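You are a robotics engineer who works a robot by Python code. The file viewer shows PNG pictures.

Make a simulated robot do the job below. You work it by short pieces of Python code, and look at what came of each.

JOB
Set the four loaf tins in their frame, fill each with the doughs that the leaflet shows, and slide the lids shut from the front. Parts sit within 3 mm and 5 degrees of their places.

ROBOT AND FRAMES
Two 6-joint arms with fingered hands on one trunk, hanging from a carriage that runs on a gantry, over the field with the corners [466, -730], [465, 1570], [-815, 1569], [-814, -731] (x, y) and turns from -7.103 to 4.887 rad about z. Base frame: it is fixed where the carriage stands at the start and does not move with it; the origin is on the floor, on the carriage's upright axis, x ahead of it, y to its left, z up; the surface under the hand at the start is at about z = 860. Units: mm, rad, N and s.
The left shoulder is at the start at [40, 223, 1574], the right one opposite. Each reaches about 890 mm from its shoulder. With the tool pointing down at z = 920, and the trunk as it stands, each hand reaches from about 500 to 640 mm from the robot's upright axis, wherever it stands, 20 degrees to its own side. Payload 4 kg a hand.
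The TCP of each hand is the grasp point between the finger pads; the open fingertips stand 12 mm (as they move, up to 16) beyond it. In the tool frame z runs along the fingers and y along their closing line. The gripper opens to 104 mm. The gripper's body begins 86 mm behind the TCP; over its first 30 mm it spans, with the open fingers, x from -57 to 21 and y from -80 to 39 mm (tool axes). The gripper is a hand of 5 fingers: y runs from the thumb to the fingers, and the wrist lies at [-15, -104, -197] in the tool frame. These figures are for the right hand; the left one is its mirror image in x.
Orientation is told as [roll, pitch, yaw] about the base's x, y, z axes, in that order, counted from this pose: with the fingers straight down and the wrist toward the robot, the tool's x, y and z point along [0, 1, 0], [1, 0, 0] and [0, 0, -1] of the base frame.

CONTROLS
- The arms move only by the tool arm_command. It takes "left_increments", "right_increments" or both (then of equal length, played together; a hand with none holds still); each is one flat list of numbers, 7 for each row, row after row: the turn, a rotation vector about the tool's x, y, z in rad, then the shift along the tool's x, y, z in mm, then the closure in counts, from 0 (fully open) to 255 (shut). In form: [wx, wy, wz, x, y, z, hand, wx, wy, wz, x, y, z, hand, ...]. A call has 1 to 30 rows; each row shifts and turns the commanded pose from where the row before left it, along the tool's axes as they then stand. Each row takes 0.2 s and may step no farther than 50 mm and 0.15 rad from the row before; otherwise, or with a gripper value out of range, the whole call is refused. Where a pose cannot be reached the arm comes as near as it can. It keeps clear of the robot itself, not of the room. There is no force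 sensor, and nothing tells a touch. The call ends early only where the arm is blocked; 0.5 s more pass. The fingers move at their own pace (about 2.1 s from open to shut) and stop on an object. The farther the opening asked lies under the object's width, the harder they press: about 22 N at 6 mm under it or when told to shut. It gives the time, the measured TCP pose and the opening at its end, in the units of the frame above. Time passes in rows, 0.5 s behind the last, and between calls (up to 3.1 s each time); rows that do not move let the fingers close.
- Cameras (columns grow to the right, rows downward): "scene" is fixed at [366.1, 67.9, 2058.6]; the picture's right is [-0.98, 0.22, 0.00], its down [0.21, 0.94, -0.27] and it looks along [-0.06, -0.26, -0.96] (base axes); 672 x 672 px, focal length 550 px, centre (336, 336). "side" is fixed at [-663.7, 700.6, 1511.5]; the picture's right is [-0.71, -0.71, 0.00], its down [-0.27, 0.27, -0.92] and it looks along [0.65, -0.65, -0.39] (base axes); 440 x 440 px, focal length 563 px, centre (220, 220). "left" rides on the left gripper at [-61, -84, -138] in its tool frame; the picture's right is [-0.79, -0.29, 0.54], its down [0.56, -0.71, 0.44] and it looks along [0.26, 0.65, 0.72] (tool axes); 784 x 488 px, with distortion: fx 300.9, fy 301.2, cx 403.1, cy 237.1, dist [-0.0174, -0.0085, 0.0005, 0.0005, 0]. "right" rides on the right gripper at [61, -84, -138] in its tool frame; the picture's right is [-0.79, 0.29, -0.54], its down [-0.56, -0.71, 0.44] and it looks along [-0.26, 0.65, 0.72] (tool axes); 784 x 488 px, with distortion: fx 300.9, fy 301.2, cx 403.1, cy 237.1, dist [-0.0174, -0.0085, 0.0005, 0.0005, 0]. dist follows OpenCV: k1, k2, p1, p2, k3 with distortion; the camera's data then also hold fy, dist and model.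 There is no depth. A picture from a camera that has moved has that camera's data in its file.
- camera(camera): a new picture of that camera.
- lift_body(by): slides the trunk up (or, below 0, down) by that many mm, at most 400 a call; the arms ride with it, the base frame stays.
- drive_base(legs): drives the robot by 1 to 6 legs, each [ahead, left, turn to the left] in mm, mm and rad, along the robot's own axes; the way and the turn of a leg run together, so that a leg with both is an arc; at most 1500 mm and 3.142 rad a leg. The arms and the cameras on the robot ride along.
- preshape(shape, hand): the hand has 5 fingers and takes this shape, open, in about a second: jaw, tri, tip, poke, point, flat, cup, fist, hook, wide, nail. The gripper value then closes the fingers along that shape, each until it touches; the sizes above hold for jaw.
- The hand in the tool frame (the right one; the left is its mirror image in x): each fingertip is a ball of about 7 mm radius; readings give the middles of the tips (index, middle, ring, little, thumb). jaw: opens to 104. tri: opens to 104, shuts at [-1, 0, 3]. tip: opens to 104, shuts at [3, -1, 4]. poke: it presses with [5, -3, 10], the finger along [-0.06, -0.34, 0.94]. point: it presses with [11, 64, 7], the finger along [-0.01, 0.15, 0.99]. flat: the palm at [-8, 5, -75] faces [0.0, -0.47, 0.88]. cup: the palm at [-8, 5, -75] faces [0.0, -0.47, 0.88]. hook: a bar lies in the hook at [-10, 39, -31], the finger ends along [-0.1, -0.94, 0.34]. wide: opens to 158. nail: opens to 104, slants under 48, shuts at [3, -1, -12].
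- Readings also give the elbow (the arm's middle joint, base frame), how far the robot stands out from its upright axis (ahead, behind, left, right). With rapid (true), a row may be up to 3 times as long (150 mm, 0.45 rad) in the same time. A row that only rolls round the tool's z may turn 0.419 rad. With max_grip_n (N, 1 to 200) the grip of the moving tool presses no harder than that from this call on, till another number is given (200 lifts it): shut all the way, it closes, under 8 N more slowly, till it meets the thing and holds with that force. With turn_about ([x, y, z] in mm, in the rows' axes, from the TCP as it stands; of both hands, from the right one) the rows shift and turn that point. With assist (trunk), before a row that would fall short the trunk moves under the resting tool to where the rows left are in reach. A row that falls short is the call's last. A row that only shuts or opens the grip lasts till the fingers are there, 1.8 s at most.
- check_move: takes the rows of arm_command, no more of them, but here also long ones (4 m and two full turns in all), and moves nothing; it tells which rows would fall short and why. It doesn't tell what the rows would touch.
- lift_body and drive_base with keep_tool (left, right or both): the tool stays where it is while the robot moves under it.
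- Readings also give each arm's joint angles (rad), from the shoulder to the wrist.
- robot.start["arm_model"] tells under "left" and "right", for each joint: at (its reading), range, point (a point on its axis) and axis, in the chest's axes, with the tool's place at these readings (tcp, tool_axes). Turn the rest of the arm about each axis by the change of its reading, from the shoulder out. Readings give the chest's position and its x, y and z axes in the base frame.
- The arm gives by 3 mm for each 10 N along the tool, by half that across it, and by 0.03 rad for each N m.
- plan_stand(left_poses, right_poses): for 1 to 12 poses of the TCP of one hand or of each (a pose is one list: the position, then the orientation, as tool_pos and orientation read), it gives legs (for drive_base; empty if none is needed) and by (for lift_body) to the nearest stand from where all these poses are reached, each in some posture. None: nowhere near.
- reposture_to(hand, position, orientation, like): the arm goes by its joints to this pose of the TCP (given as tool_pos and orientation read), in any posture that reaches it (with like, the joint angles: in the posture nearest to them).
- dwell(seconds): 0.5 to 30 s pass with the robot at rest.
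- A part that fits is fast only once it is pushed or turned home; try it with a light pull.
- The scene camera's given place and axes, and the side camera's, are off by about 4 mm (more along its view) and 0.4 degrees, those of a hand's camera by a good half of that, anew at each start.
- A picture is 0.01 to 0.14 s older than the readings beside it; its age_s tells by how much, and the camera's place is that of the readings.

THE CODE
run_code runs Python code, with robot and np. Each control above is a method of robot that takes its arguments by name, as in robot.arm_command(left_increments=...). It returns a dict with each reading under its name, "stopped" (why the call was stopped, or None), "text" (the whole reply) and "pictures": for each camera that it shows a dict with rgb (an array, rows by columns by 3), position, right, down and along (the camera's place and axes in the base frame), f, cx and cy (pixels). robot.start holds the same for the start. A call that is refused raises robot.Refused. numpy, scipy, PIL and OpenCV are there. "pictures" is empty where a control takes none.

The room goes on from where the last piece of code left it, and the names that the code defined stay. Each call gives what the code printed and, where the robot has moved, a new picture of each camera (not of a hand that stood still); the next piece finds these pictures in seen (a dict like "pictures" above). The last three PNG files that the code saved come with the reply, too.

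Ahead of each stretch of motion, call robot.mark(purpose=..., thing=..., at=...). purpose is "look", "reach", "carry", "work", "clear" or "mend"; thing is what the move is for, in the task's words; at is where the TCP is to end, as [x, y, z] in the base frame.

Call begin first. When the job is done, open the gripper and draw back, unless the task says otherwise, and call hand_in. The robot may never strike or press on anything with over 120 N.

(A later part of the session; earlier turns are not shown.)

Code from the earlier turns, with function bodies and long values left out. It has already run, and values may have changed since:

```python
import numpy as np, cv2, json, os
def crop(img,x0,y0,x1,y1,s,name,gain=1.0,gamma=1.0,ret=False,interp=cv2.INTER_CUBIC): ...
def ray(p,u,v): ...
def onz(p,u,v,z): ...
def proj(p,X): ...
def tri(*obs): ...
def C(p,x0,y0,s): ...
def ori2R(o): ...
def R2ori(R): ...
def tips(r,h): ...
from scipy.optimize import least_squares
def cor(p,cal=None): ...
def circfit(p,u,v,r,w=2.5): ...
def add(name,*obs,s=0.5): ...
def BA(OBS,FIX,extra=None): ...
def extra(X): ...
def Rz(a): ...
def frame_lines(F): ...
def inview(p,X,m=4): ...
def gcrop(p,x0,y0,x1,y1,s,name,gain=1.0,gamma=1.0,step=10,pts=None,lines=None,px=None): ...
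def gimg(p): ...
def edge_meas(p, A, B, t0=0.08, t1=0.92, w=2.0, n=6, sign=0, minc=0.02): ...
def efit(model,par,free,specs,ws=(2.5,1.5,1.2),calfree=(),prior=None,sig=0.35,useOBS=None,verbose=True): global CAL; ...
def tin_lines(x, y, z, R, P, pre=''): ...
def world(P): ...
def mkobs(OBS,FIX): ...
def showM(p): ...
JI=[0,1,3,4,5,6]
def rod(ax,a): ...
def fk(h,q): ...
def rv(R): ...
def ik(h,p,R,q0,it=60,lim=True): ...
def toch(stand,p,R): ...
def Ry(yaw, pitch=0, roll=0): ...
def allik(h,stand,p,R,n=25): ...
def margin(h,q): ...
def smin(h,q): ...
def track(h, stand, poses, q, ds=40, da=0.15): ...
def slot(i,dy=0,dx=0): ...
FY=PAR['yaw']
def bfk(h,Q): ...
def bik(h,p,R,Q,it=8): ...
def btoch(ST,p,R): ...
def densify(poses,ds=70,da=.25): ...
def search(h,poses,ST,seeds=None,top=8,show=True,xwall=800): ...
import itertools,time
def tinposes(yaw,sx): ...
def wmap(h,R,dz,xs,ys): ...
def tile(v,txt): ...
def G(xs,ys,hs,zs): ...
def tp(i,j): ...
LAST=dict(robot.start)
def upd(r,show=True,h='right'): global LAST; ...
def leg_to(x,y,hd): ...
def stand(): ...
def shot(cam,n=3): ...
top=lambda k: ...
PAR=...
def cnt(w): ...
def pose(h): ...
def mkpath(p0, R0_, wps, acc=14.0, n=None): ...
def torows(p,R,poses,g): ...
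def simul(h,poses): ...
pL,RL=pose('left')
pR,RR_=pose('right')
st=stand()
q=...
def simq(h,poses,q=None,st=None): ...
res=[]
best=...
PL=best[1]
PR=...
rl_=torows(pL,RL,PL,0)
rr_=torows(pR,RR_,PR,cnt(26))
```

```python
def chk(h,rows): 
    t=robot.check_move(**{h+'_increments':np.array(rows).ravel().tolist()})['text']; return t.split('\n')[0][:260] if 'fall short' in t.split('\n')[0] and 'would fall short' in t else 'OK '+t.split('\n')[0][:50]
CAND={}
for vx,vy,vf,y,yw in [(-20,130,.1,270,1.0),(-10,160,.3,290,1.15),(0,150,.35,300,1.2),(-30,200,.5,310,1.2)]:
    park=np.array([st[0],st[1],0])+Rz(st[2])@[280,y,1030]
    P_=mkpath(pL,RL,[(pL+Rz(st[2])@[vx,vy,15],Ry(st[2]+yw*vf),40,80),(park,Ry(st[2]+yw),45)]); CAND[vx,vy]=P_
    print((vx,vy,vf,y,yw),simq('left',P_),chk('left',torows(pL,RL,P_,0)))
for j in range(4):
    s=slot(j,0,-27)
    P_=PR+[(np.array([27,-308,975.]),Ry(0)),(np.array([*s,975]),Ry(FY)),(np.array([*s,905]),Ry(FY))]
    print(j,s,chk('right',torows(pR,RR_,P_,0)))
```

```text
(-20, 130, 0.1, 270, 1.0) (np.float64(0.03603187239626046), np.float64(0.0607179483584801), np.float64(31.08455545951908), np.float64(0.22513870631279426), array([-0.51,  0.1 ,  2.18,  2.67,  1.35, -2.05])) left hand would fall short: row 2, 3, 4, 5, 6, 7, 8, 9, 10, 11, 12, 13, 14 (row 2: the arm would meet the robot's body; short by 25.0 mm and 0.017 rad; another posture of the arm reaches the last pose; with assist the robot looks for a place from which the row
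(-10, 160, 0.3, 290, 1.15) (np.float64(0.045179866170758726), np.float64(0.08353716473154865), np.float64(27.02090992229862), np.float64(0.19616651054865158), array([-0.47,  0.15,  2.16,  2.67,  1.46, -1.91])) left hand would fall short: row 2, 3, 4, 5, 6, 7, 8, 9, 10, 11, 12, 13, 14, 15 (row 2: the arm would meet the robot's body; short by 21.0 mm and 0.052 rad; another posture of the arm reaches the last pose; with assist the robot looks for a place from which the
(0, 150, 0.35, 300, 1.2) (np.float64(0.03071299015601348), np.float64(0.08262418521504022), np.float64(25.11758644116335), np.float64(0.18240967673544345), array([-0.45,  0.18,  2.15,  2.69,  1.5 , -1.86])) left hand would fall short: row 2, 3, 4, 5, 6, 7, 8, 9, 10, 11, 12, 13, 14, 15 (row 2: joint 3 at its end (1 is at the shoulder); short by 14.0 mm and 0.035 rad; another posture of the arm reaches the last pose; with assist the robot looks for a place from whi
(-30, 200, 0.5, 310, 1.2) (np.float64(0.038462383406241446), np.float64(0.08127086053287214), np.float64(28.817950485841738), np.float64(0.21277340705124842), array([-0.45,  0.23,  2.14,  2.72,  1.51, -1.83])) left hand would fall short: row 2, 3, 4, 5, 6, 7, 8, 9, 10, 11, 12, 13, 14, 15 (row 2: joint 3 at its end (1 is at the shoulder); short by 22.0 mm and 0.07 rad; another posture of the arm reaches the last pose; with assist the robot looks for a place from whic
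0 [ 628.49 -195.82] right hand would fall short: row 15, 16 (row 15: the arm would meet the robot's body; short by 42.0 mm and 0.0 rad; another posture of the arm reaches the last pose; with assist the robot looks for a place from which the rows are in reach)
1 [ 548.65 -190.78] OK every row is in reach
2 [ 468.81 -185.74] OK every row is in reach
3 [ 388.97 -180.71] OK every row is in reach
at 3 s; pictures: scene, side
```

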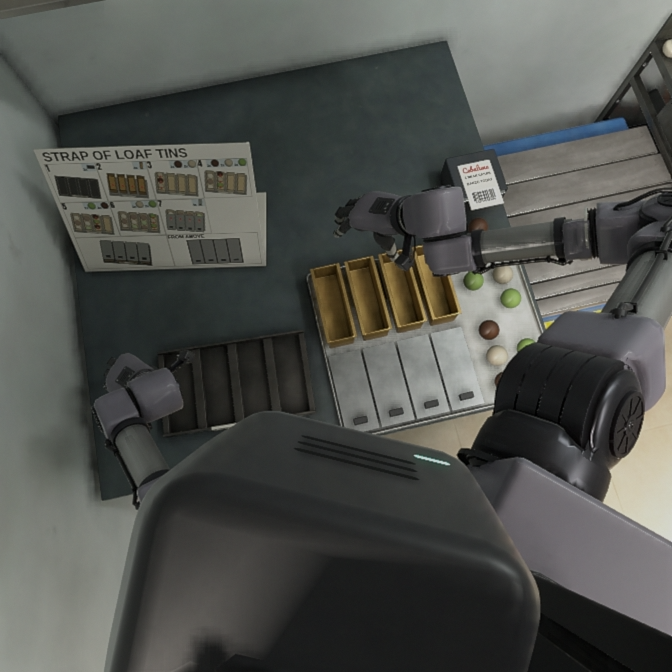

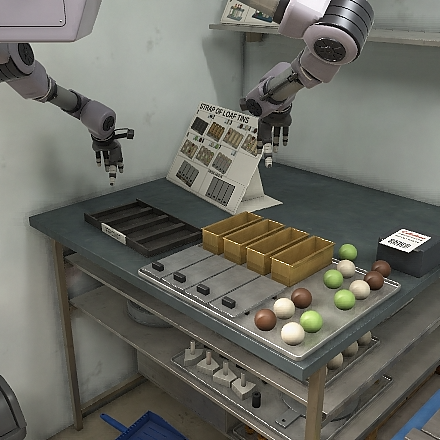

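```python
def fromch(st,p,R): Q=Rz(st[2]); return Q@p+[st[0],st[1],st[3]],Q@R
qL=np.array(LAST['left_joint angles'])[JI]; p0_,R0_=fromch(st,*fk('left',qL)[:2]); print(p0_-pL)
HB=np.array(list(itertools.product([-24,61],[-68,74],[-129,11])))
for qp,e2 in [([-.5,.2,2.15,2.6,1.4,-1.95],.6),([-.5,.2,2.15,2.6,1.4,-1.95],.8),([-.5,.2,2.15,2.6,1.4,-1.95],.45)]:
    P_=[]; n=16
    for k in range(1,n+1):
        u=k/n; f=np.full(6,(u*u*(3-2*u))*.6+.4*u); f[1]=f[1]**e2; f[2]=f[2]**.85
        p,R=fromch(st,*fk('left',qL+(np.array(qp)-qL)*f)[:2]); P_.append((p-(p0_-pL),R))
    rw=torows(pL,RL,P_,0); box=np.vstack([p+HB@R.T for p,R in P_])
    print(e2,'max x',box[:,0].max().round(),'min z',box[:,2].min().round(),P_[-1][0],np.linalg.norm(rw[:,:3],axis=1).max(),np.linalg.norm(rw[:,3:6],axis=1).max(),chk('left',rw)); CAND[e2]=P_
print(np.array([p for p,R in CAND[.6]]))
for sx,sy in [(355,240),(355,270),(345,280)]:
    s2=(sx,sy,st[2],st[3]); q=np.array([.3,-.1,1.2,.4,-.9,-.8]); 
    q=ik('right',*toch(s2,*tp(0,0)[2]),q)[0]
    print(sx,sy,q,simq('right',densify(tp(0,0)[2:]+[tp(0,0)[2]]+tp(1,1)+tp(2,2)+tp(3,3),35,.15),q,s2))
```

```text
[-0.1  -0.7   1.72]
0.6 max x 923.0 min z 931.0 [ 696.23  286.57 1027.6 ] 0.10056626234941168 61.32452255804439 OK every row is in reach
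0.8 max x 895.0 min z 934.0 [ 696.23  286.57 1027.6 ] 0.09810751391115986 47.29904848180054 OK every row is in reach
0.45 max x 949.0 min z 930.0 [ 696.23  286.57 1027.6 ] 0.1397848103650065 99.95999426891865 OK every row is in reach
[[ 739.14 -188.87  977.11]
 [ 772.68 -162.47  972.82]
 [ 799.28 -130.62  967.19]
 [ 819.09  -93.63  961.14]
 [ 831.78  -52.67  955.75]
 [ 837.26   -9.27  952.04]
 [ 835.84   34.84  950.84]
 [ 828.24   78.02  952.6 ]
 [ 815.49  118.85  957.41]
 [ 798.89  156.26  965.02]
 [ 779.84  189.53  974.89]
 [ 759.81  218.26  986.24]
 [ 740.19  242.31  998.17]
 [ 722.29  261.68 1009.72]
 [ 707.29  276.42 1019.85]
 [ 696.23  286.57 1027.6 ]]
355 240 [ 0.14 -0.16  1.38  0.28 -1.03 -0.79] (np.float64(0.04953427888353204), np.float64(0.2382364917832447), np.float64(48.150394502915084), np.float64(0.20339664008440872), array([-0.33,  0.24,  1.61,  0.77, -0.83, -0.95]))
355 270 [ 0.21 -0.11  1.31  0.34 -1.03 -0.8 ] (np.float64(0.0472205972400249), np.float64(0.2946047796854123), np.float64(21.395430591055533), np.float64(0.3107491847227625), array([-0.26,  0.29,  1.55,  0.83, -0.84, -0.97]))
345 280 [ 0.25 -0.1   1.25  0.35 -1.01 -0.8 ] (np.float64(0.04864101017722857), np.float64(0.2997081184327112), np.float64(12.077526235764859), np.float64(0.36649565270599266), array([-0.22,  0.28,  1.52,  0.83, -0.85, -0.97]))
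at 3 s; pictures: scene, side
```

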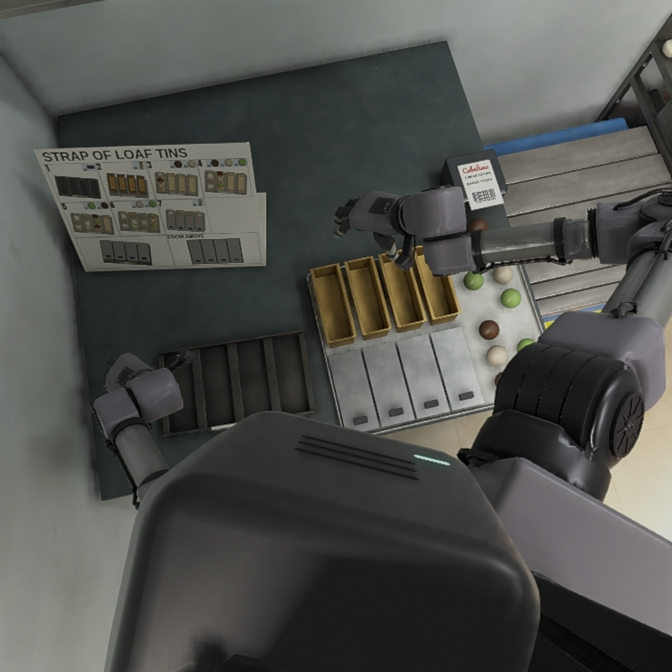

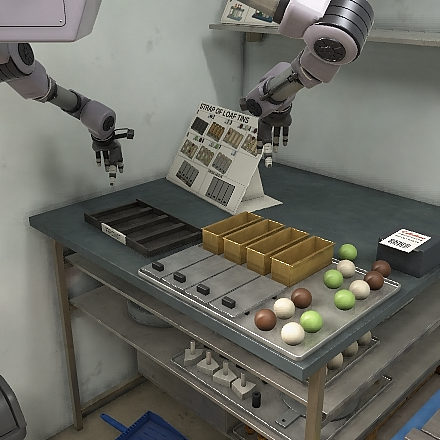

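```python
def leftpath(k2,n=17):
    q=qL.copy(); P_=[]; Qs=[]
    for k in range(1,n+1):
        u=k/n; f=(u*u*(3-2*u))*.5+.5*u; q1=qL[0]+(-.8-qL[0])*f
        q2=np.interp(q1,[-.8,.1,.4,.6,qL[0]],[.03,-.08*k2,-.16*k2,-.235*(.5+.5*k2),qL[1]])
        Rt=Ry(st[2]+.9*f); qo=q.copy()
        def F(x):
            qq=np.r_[q1,q2,x]; p,R=fromch(st,*fk('left',qq)[:2]); return np.r_[(p[2]-(982+25*min(1,2*f)))/5,rv(R@Rt.T)*[15,15,8],(x-qo[2:])*2,max(0,x[1]-2.7)*40]
        q=np.r_[q1,q2,least_squares(F,q[2:]).x]; p,R=fromch(st,*fk('left',q)[:2]); P_.append((p-(p0_-pL),R)); Qs.append(q)
    return P_,np.array(Qs)
for k2 in (1.3,1.0,.7):
    P_,Qs=leftpath(k2); rw=torows(pL,RL,P_,0); box=np.vstack([p+HB@R.T for p,R in P_])
    print(k2,'max x',box[:,0].max().round(),'min z',box[:,2].min().round(),P_[-1][0],np.linalg.norm(rw[:,:3],axis=1).max(),np.linalg.norm(rw[:,3:6],axis=1).max(),chk('left',rw)); CAND[k2]=P_
print(np.c_[np.array([p for p,R in P_]),Qs])
```

```text
1.3 max x 855.0 min z 971.0 [ 580.13  292.52 1005.28] 0.08617307917780385 47.882989505814166 OK every row is in reach
1.0 max x 875.0 min z 971.0 [ 580.12  292.52 1005.28] 0.08522268378472757 43.65625127205634 OK every row is in reach
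0.7 max x 900.0 min z 971.0 [ 580.12  292.52 1005.28] 0.08978405363481173 43.45617204874368 OK every row is in reach
[[ 713.01 -203.4   981.9     0.72   -0.29    0.43    2.55    0.58   -2.58]
 [ 744.53 -181.6   984.06    0.65   -0.24    0.58    2.65    0.64   -2.67]
 [ 774.53 -150.27  986.57    0.57   -0.19    0.75    2.7     0.71   -2.7 ]
 [ 795.46 -113.35  989.37    0.48   -0.15    0.92    2.7     0.79   -2.68]
 [ 806.46  -72.48  992.5     0.38   -0.11    1.1     2.71    0.87   -2.65]
 [ 800.26  -36.58  995.92    0.27   -0.09    1.27    2.71    0.94   -2.62]
 [ 788.61    1.88  999.5     0.16   -0.07    1.44    2.71    1.01   -2.59]
 [ 770.12   39.13 1003.18    0.04   -0.05    1.59    2.71    1.06   -2.56]
 [ 746.27   74.09 1005.08   -0.07   -0.04    1.73    2.71    1.1    -2.52]
 [ 720.58  107.95 1005.13   -0.19   -0.03    1.84    2.7     1.12   -2.48]
 [ 694.36  140.06 1005.19   -0.3    -0.02    1.94    2.7     1.12   -2.43]
 [ 668.42  169.92 1005.24   -0.41   -0.01    2.02    2.7     1.12   -2.38]
 [ 645.77  200.03 1005.27   -0.51    0.      2.09    2.68    1.12   -2.31]
 [ 625.74  228.61 1005.28   -0.6     0.01    2.14    2.66    1.11   -2.23]
 [ 607.82  253.93 1005.28   -0.68    0.02    2.18    2.63    1.09   -2.16]
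 [ 592.44  275.43 1005.28   -0.75    0.02    2.21    2.61    1.08   -2.09]
 [ 580.12  292.52 1005.28   -0.8     0.03    2.22    2.59    1.07   -2.04]]
at 3 s; pictures: scene, side
```

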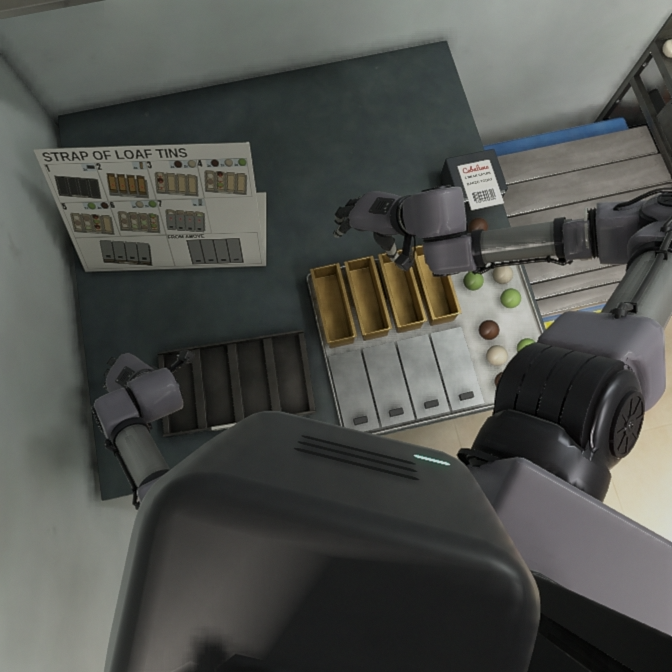

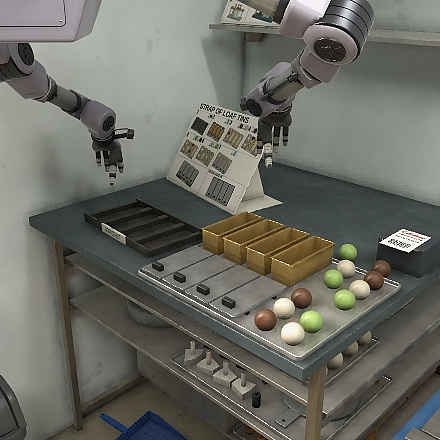

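```python
def leftpath(k2,n=17,xm=790):
    q=qL.copy(); P_=[]; Qs=[]; W=[]
    for k in range(1,n+1):
        u=k/n; f=(u*u*(3-2*u))*.6+.4*u; q1=qL[0]+(-.8-qL[0])*f
        q2=np.interp(q1,[-.8,.1,.4,.6,qL[0]],[.03,-.08*k2,-.16*k2,-.235*(.6+.4*k2),qL[1]])
        Rt=Ry(st[2]+.9*f); qo=q.copy()
        def F(x):
            qq=np.r_[q1,q2,x]; p,R=fromch(st,*fk('left',qq)[:2]); bx=(p+HB@R.T)[:,0].max()
            return np.r_[(p[2]-(982+25*min(1,1.2*f)))/8,rv(R@Rt.T)*[8,8,6],(x-qo[2:])*8,max(0,x[1]-2.7)*40,max(0,bx-xm)/3]
        q=np.r_[q1,q2,least_squares(F,q[2:]).x]; o=fk('left',q); p,R=fromch(st,*o[:2]); P_.append((p-(p0_-pL),R)); Qs.append(q); W.append(fromch(st,o[2][4],R)[0][0])
    return P_,np.array(Qs),max(W)
for k2 in (1.6,1.45,1.3):
    P_,Qs,wx=leftpath(k2); rw=torows(pL,RL,P_,0); box=np.vstack([p+HB@R.T for p,R in P_])
    print(k2,'max x',box[:,0].max().round(),'wrist',wx.round(),'min z',box[:,2].min().round(),P_[-1][0],np.linalg.norm(rw[:,:3],axis=1).max(),np.linalg.norm(rw[:,3:6],axis=1).max(),chk('left',rw)); CAND[k2]=P_
print(np.c_[np.array([p for p,R in P_]),Qs,[R2ori(R) for p,R in P_]])
```

```text
1.6 max x 799.0 wrist 626.0 min z 897.0 [ 573.13  271.41 1004.95] 0.38723841025152356 57.11554006191961 left hand would fall short: row 4, 5, 6, 7, 8, 9, 10, 11, 12, 13, 14, 15, 16, 17 (row 4: the arm would meet the robot's body; short by 7.0 mm and 0.017 rad; another posture of the arm reaches the last pose; with assist the robot looks for a place from which th
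1.45 max x 794.0 wrist 629.0 min z 904.0 [ 573.24  270.8  1004.92] 0.21755923746787753 56.49724261606258 left hand would fall short: row 5, 6, 7, 8, 9, 10, 11, 12, 13, 14, 15, 16, 17 (row 5: the arm would meet the robot's body; short by 2.0 mm and 0.052 rad; another posture of the arm reaches the last pose; with assist the robot looks for a place from which the r
1.3 max x 793.0 wrist 631.0 min z 904.0 [ 573.42  270.37 1004.89] 0.19654412347240896 55.853658023122065 OK every row is in reach
[[ 694.51 -214.32  978.71    0.72   -0.31    0.39    2.51    0.53   -2.52   -0.03   -0.03   -0.73]
 [ 695.92 -217.5   974.43    0.66   -0.29    0.45    2.61    0.43   -2.61   -0.09   -0.09   -0.75]
 [ 697.68 -213.22  967.29    0.58   -0.26    0.52    2.71    0.32   -2.67   -0.17   -0.15   -0.73]
 [ 697.29 -209.75  963.98    0.49   -0.23    0.56    2.72    0.09   -2.59   -0.3    -0.3    -0.67]
 [ 696.75 -195.23  968.      0.39   -0.2     0.63    2.71   -0.13   -2.56   -0.39   -0.47   -0.64]
 [ 697.12 -165.35  971.83    0.28   -0.17    0.73    2.7    -0.31   -2.55   -0.44   -0.61   -0.62]
 [ 698.05 -127.78  975.71    0.16   -0.13    0.86    2.68   -0.4    -2.53   -0.44   -0.7    -0.62]
 [ 698.07  -89.72  979.49    0.04   -0.1     1.02    2.7    -0.39   -2.52   -0.44   -0.73   -0.58]
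 [ 697.36  -52.98  983.62   -0.07   -0.08    1.21    2.7    -0.27   -2.5    -0.41   -0.69   -0.55]
 [ 696.6   -10.88  987.61   -0.19   -0.06    1.42    2.71   -0.08   -2.47   -0.36   -0.61   -0.49]
 [ 695.96   41.31  994.2    -0.31   -0.04    1.65    2.7     0.21   -2.45   -0.27   -0.47   -0.43]
 [ 680.33   94.8   997.98   -0.42   -0.03    1.83    2.7     0.45   -2.43   -0.2    -0.34   -0.35]
 [ 656.86  143.65 1001.21   -0.52   -0.01    1.97    2.7     0.64   -2.39   -0.15   -0.23   -0.27]
 [ 630.51  186.02 1002.72   -0.61    0.      2.07    2.7     0.78   -2.34   -0.11   -0.13   -0.19]
 [ 605.85  220.89 1003.67   -0.69    0.01    2.14    2.7     0.87   -2.29   -0.07   -0.06   -0.12]
 [ 586.59  249.18 1004.39   -0.75    0.02    2.18    2.69    0.94   -2.23   -0.05   -0.01   -0.06]
 [ 573.42  270.37 1004.89   -0.8     0.03    2.21    2.67    0.98   -2.18   -0.03    0.02   -0.01]]
at 3 s; pictures: scene, side
```

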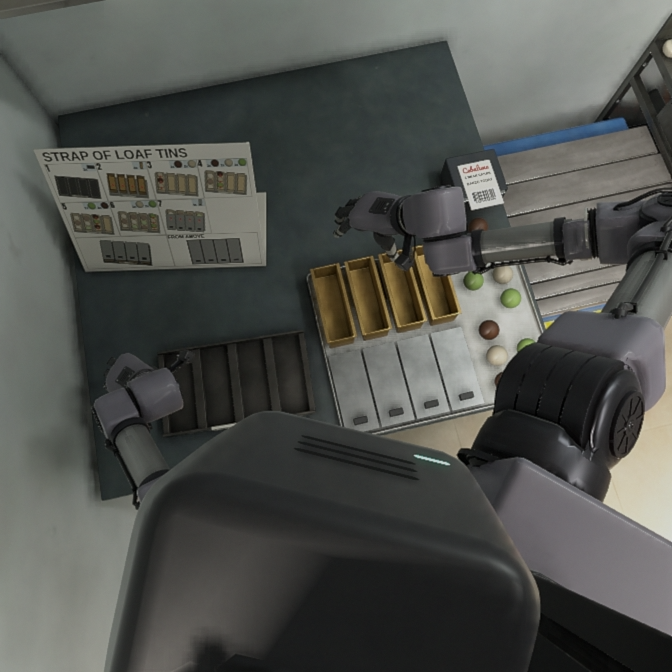

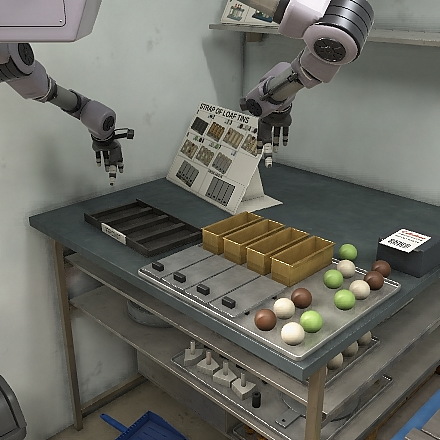

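```python
HB=np.array([[-20,70,5],[-24,74,-40],[38,72,5],[61,66,-18],[61,68,-50],[55,45,-100],[-20,50,-100],[0,-68,10],[10,59,12],[32,59,8]])
def leftpath(k2,n=20,xm=808):
    q=qL.copy(); P_=[]; Qs=[]; W=[]
    for k in range(1,n+1):
        u=k/n; f=(u*u*(3-2*u))*.6+.4*u; q1=qL[0]+(-.8-qL[0])*f
        q2=np.interp(q1,[-.8,.1,.4,.6,qL[0]],[.03,-.08*k2,-.16*k2,-.235*(.6+.4*k2),qL[1]])
        Rt=Ry(st[2]+.9*f); qo=q.copy()
        def F(x):
            qq=np.r_[q1,q2,x]; p,R=fromch(st,*fk('left',qq)[:2]); bx=(p+HB@R.T)[:,0].max()
            return np.r_[(p[2]-(980+25*min(1,1.2*f)))/8,rv(R@Rt.T)*[8,8,6],(x-qo[2:])*8,max(0,x[1]-2.7)*40,max(0,bx-xm)/3,max(0,.35-x[2])*60]
        q=np.r_[q1,q2,least_squares(F,q[2:]).x]; o=fk('left',q); p,R=fromch(st,*o[:2]); P_.append((p-(p0_-pL),R)); Qs.append(q); W.append(fromch(st,o[2][4],R)[0][0])
    return P_,np.array(Qs),max(W)
P_,Qs,wx=leftpath(1.3); rw=torows(pL,RL,P_,0); box=np.vstack([p+HB@R.T for p,R in P_])
print('max x',box[:,0].max().round(),'wrist',wx.round(),'min z',box[:,2].min().round(),P_[-1][0],np.linalg.norm(rw[:,:3],axis=1).max(),np.linalg.norm(rw[:,3:6],axis=1).max(),chk('left',rw))
print(np.c_[np.array([p for p,R in P_]),Qs,[R2ori(R) for p,R in P_]]); PL=P_; simul('left',PL)
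```

```text
max x 817.0 wrist 648.0 min z 929.0 [ 571.16  282.52 1003.42] 0.21799617060142654 51.009529234266545 OK every row is in reach
[[ 695.4  -211.91  978.01    0.73   -0.31    0.38    2.48    0.54   -2.51   -0.01   -0.02   -0.73]
 [ 712.24 -205.45  978.31    0.68   -0.29    0.47    2.49    0.55   -2.52   -0.02   -0.05   -0.69]
 [ 717.71 -199.81  976.4     0.62   -0.27    0.56    2.59    0.54   -2.55   -0.08   -0.06   -0.65]
 [ 716.85 -192.11  974.61    0.55   -0.25    0.67    2.7     0.53   -2.61   -0.15   -0.06   -0.62]
 [ 721.15 -180.27  965.88    0.47   -0.23    0.74    2.72    0.43   -2.62   -0.18   -0.13   -0.61]
 [ 725.58 -161.93  958.31    0.38   -0.2     0.82    2.73    0.35   -2.59   -0.23   -0.2    -0.56]
 [ 729.86 -132.18  950.44    0.28   -0.17    0.93    2.75    0.34   -2.44   -0.34   -0.19   -0.42]
 [ 736.15 -102.31  951.8     0.19   -0.13    1.06    2.75    0.35   -2.22   -0.48   -0.15   -0.23]
 [ 737.76  -67.57  953.24    0.09   -0.1     1.18    2.75    0.35   -2.16   -0.52   -0.16   -0.16]
 [ 734.7   -39.45  966.63   -0.02   -0.09    1.33    2.74    0.35   -2.19   -0.5    -0.23   -0.18]
 [ 731.76    4.96  980.65   -0.12   -0.07    1.53    2.72    0.51   -2.27   -0.36   -0.23   -0.19]
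 [ 723.05   53.72  992.81   -0.22   -0.06    1.71    2.69    0.66   -2.36   -0.22   -0.23   -0.22]
 [ 701.59   98.6   995.8    -0.31   -0.04    1.84    2.69    0.78   -2.39   -0.13   -0.18   -0.2 ]
 [ 676.88  137.49  998.4    -0.41   -0.03    1.95    2.69    0.87   -2.39   -0.09   -0.12   -0.17]
 [ 652.43  171.49 1000.76   -0.5    -0.02    2.03    2.7     0.94   -2.37   -0.06   -0.07   -0.14]
 [ 629.75  201.54 1002.16   -0.58   -0.      2.1     2.69    0.98   -2.33   -0.03   -0.03   -0.1 ]
 [ 609.72  227.88 1002.65   -0.65    0.01    2.14    2.69    1.01   -2.29   -0.02   -0.     -0.06]
 [ 593.13  250.23 1003.01   -0.71    0.02    2.18    2.68    1.03   -2.24   -0.01    0.02   -0.02]
 [ 580.2   268.52 1003.26   -0.76    0.02    2.2     2.66    1.04   -2.19    0.      0.03    0.02]
 [ 571.16  282.52 1003.42   -0.8     0.03    2.22    2.65    1.04   -2.14    0.01    0.04    0.05]]
sim left rows 20 err 0.0 margin 0.09 smin 5 dq 0.22 [-0.8   0.03  2.21  2.65  1.04 -2.14]
at 3 s; pictures: scene, side
```

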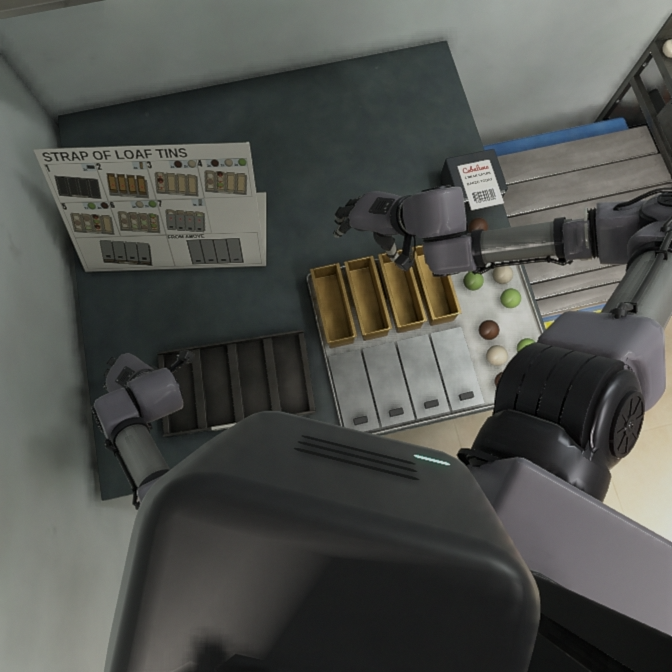

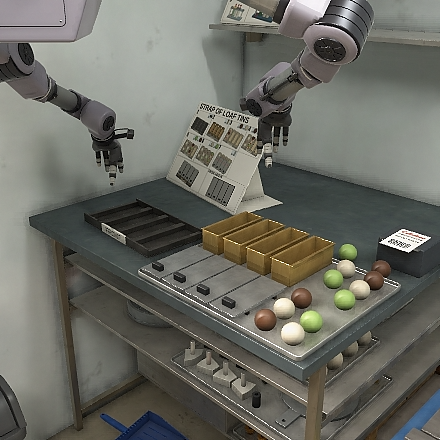

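```python
from scipy.interpolate import PchipInterpolator as PC
def leftpath2(q5m,q3m,n=19):
    K=np.array([qL,[.4,-.21,q3m,2.66,q5m,-2.6],[0,-.09,q3m+.6,2.7,q5m+.1,-2.52],[-.4,-.03,1.97,2.69,.95,-2.37],[-.8,.03,2.22,2.65,1.04,-2.14]]); pc=PC((qL[0]-K[:,0])/(qL[0]+.8),K)
    u=np.arange(1,n+1)/n; Qs=pc((u*u*(3-2*u))*.6+.4*u); P_=[]
    for q in Qs: p,R=fromch(st,*fk('left',q)[:2]); P_.append((p-(p0_-pL),R))
    return P_,Qs
for q5m,q3m in [(.6,.9),(.6,.82),(.52,.85),(.68,.9)]:
    P_,Qs=leftpath2(q5m,q3m); rw=torows(pL,RL,P_,0); box=np.vstack([p+(HB-np.outer(HB[:,1]>0,[0,min(1,max(0,k-1)/10)*28,0]))@R.T for k,(p,R) in enumerate(P_)]); b2=np.vstack([p+HB@R.T for p,R in P_])
    print(q5m,q3m,'max x',box[:,0].max().round(),b2[:,0].max().round(),'min z',box[:,2].min().round(),np.linalg.norm(rw[:,:3],axis=1).max().round(2),np.linalg.norm(rw[:,3:6],axis=1).max().round(),[round(smin('left',q)) for q in Qs],chk('left',rw)); CAND[q5m,q3m]=P_
```

```text
0.6 0.9 max x 830.0 845.0 min z 949.0 0.07 46.0 [11, 22, 36, 51, 67, 79, 88, 95, 102, 108, 115, 119, 118, 114, 110, 106, 103, 101, 100] OK every row is in reach
0.6 0.82 max x 810.0 825.0 min z 919.0 0.07 43.0 [9, 19, 31, 45, 60, 74, 85, 93, 100, 107, 115, 119, 118, 114, 110, 106, 103, 101, 100] OK every row is in reach
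0.52 0.85 max x 825.0 840.0 min z 937.0 0.09 48.0 [10, 20, 33, 46, 60, 70, 77, 85, 92, 101, 112, 118, 118, 114, 110, 106, 103, 101, 100] OK every row is in reach
0.68 0.9 max x 823.0 838.0 min z 944.0 0.07 41.0 [11, 22, 36, 52, 69, 84, 96, 104, 109, 114, 118, 119, 118, 114, 110, 107, 103, 101, 100] OK every row is in reach
at 3 s; pictures: scene, side
```

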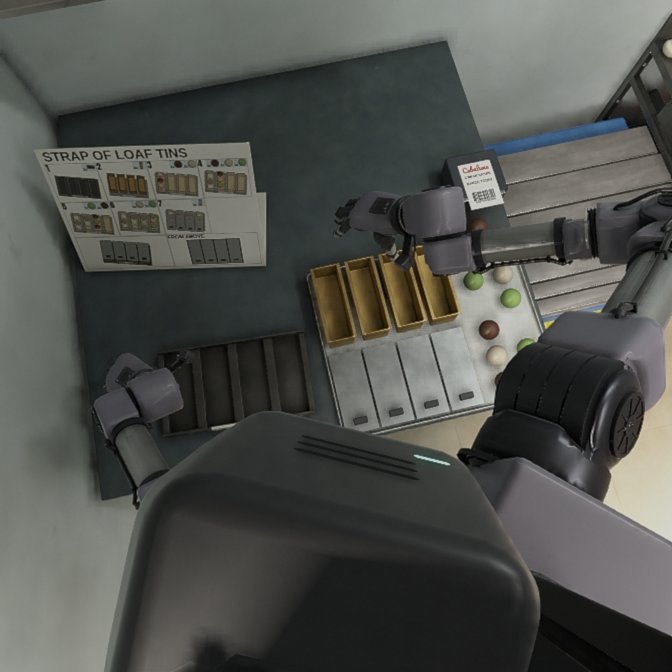

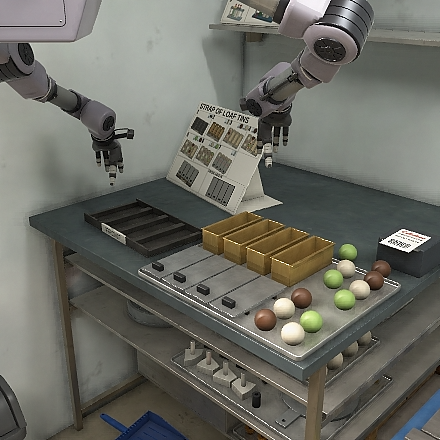

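```python
PL,Qs=leftpath2(.68,.85,n=18)
PR=mkpath(pR,RR_,[([185,-330,1000],Ry(-.4),40,80),([27.4,-307.8,968],Ry(0),40,20),([27.4,-307.8,948],Ry(0),20)],n=len(PL))
rl_=torows(pL,RL,PL,200); rr_=torows(pR,RR_,PR,cnt(26))
t=robot.check_move(left_increments=rl_.ravel().tolist(),right_increments=rr_.ravel().tolist())['text']; print(t.split('\n')[0])
assert 'would fall short' not in t
robot.mark(purpose='reach',thing='loaf tin',at=[27.4,-307.8,905])
r=upd(robot.arm_command(left_increments=rl_.ravel().tolist(),right_increments=rr_.ravel().tolist())); print(r['text'])
print('target left',PL[-1][0])
```

```text
every row is in reach
t 6.6 stop None | right [28.0, -307.0, 946.8] [-0.002, 0.0, -0.001] w 26.1 | base [278.2, 240.4, -0.755]
clock: 6.6
left_tool_pos: [573.8, 281.8, 1005.1]
left_orientation: [0.004, 0.03, 0.047]
left_gripper_width: 21.7
left_shape: jaw
left_fingertips: [[-6.7, 17.2, 4.4], [9.3, 17.6, 4.2], [26.6, 19.7, 0.4], [46.6, 20.1, -11.9], [-0.4, -18.8, 3.4]]
left_joint angles: [-0.801, 0.033, 0.0, 2.222, 2.649, 1.038, -2.142]
left_elbow: [300.4, 534.8, 1310.3]
right_tool_pos: [28.0, -307.0, 946.8]
right_orientation: [-0.002, 0.0, -0.001]
right_gripper_width: 26.1
right_shape: jaw
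right_fingertips: [[7.9, 19.4, 3.5], [-9.5, 20.4, 4.2], [-28.5, 21.7, -0.4], [-47.9, 20.5, -12.6], [0.7, -20.7, 3.5]]
right_joint angles: [-0.508, 0.965, 0.0, 1.178, 2.08, -0.808, -1.778]
right_elbow: [-89.7, -113.9, 1389.4]
left joints allow a turn about the tool's z of: [0.349, -0.524]
right joints allow a turn about the tool's z of: [0.524, -1.745]
trunk travel left (down, up): [-747.0, 53.0]
robot x, y, heading: [278.2, 240.4, -0.755]
stands out: [260.0, 251.0, 304.0, 706.0]
chest position: [275.1, 238.2, 1574.7]
chest axes: [[0.7298, -0.6837, 0.0], [0.6837, 0.7298, 0.0], [0.0, 0.0, 1.0]]
target left [ 571.69  281.72 1004.11]
at 7 s; pictures: scene, right, left, side
```

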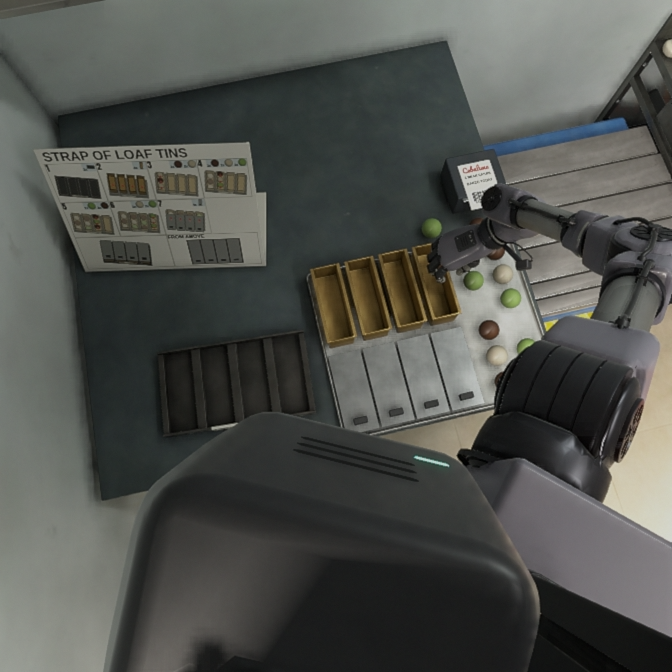

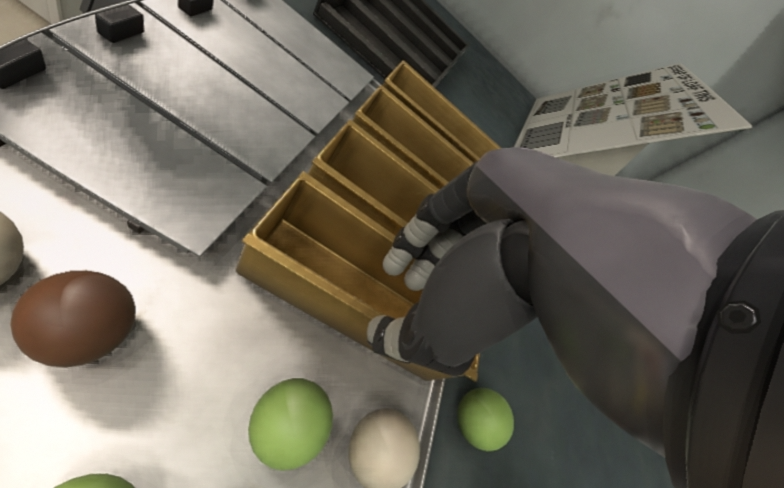

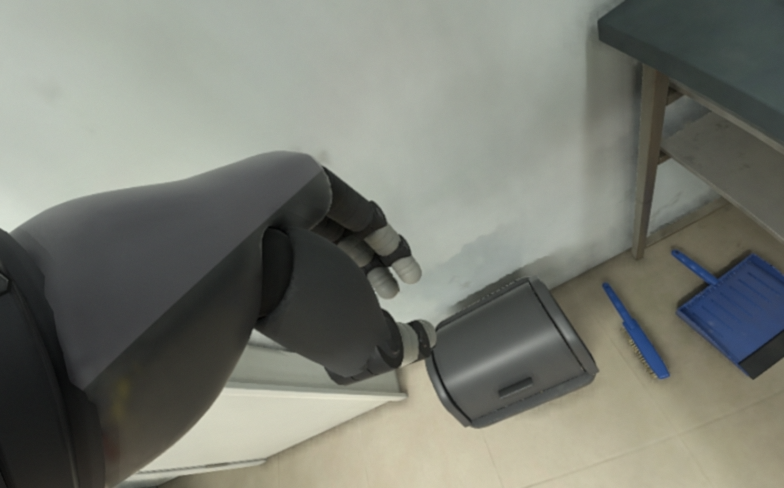

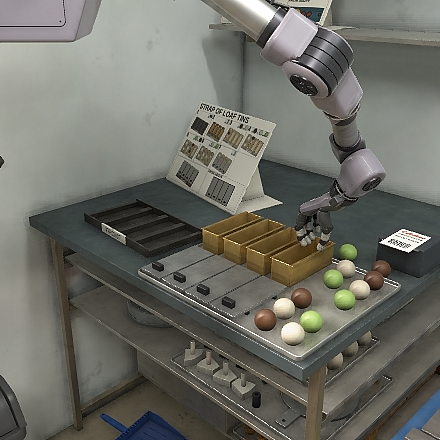

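```python
R2=shot('right',5); D2=shot('side',4); S2=shot('scene',4)
E=world(PAR); T2=tips(LAST,'right')
gcrop(cor(R2),200,50,520,400,4,'a.png',1.2,step=20,lines=[v for k,v in E.items() if k[:2]=='t3' or (k[0]=='t' and top(k))],pts=T2);
gcrop(R2,0,120,300,300,5,'b.png',1.0,step=20);
gcrop(cor(D2),260,170,370,290,10,'c.png',1.3,pts=T2);
```

```text
at 7 s; pictures: a.png, b.png, c.png
```

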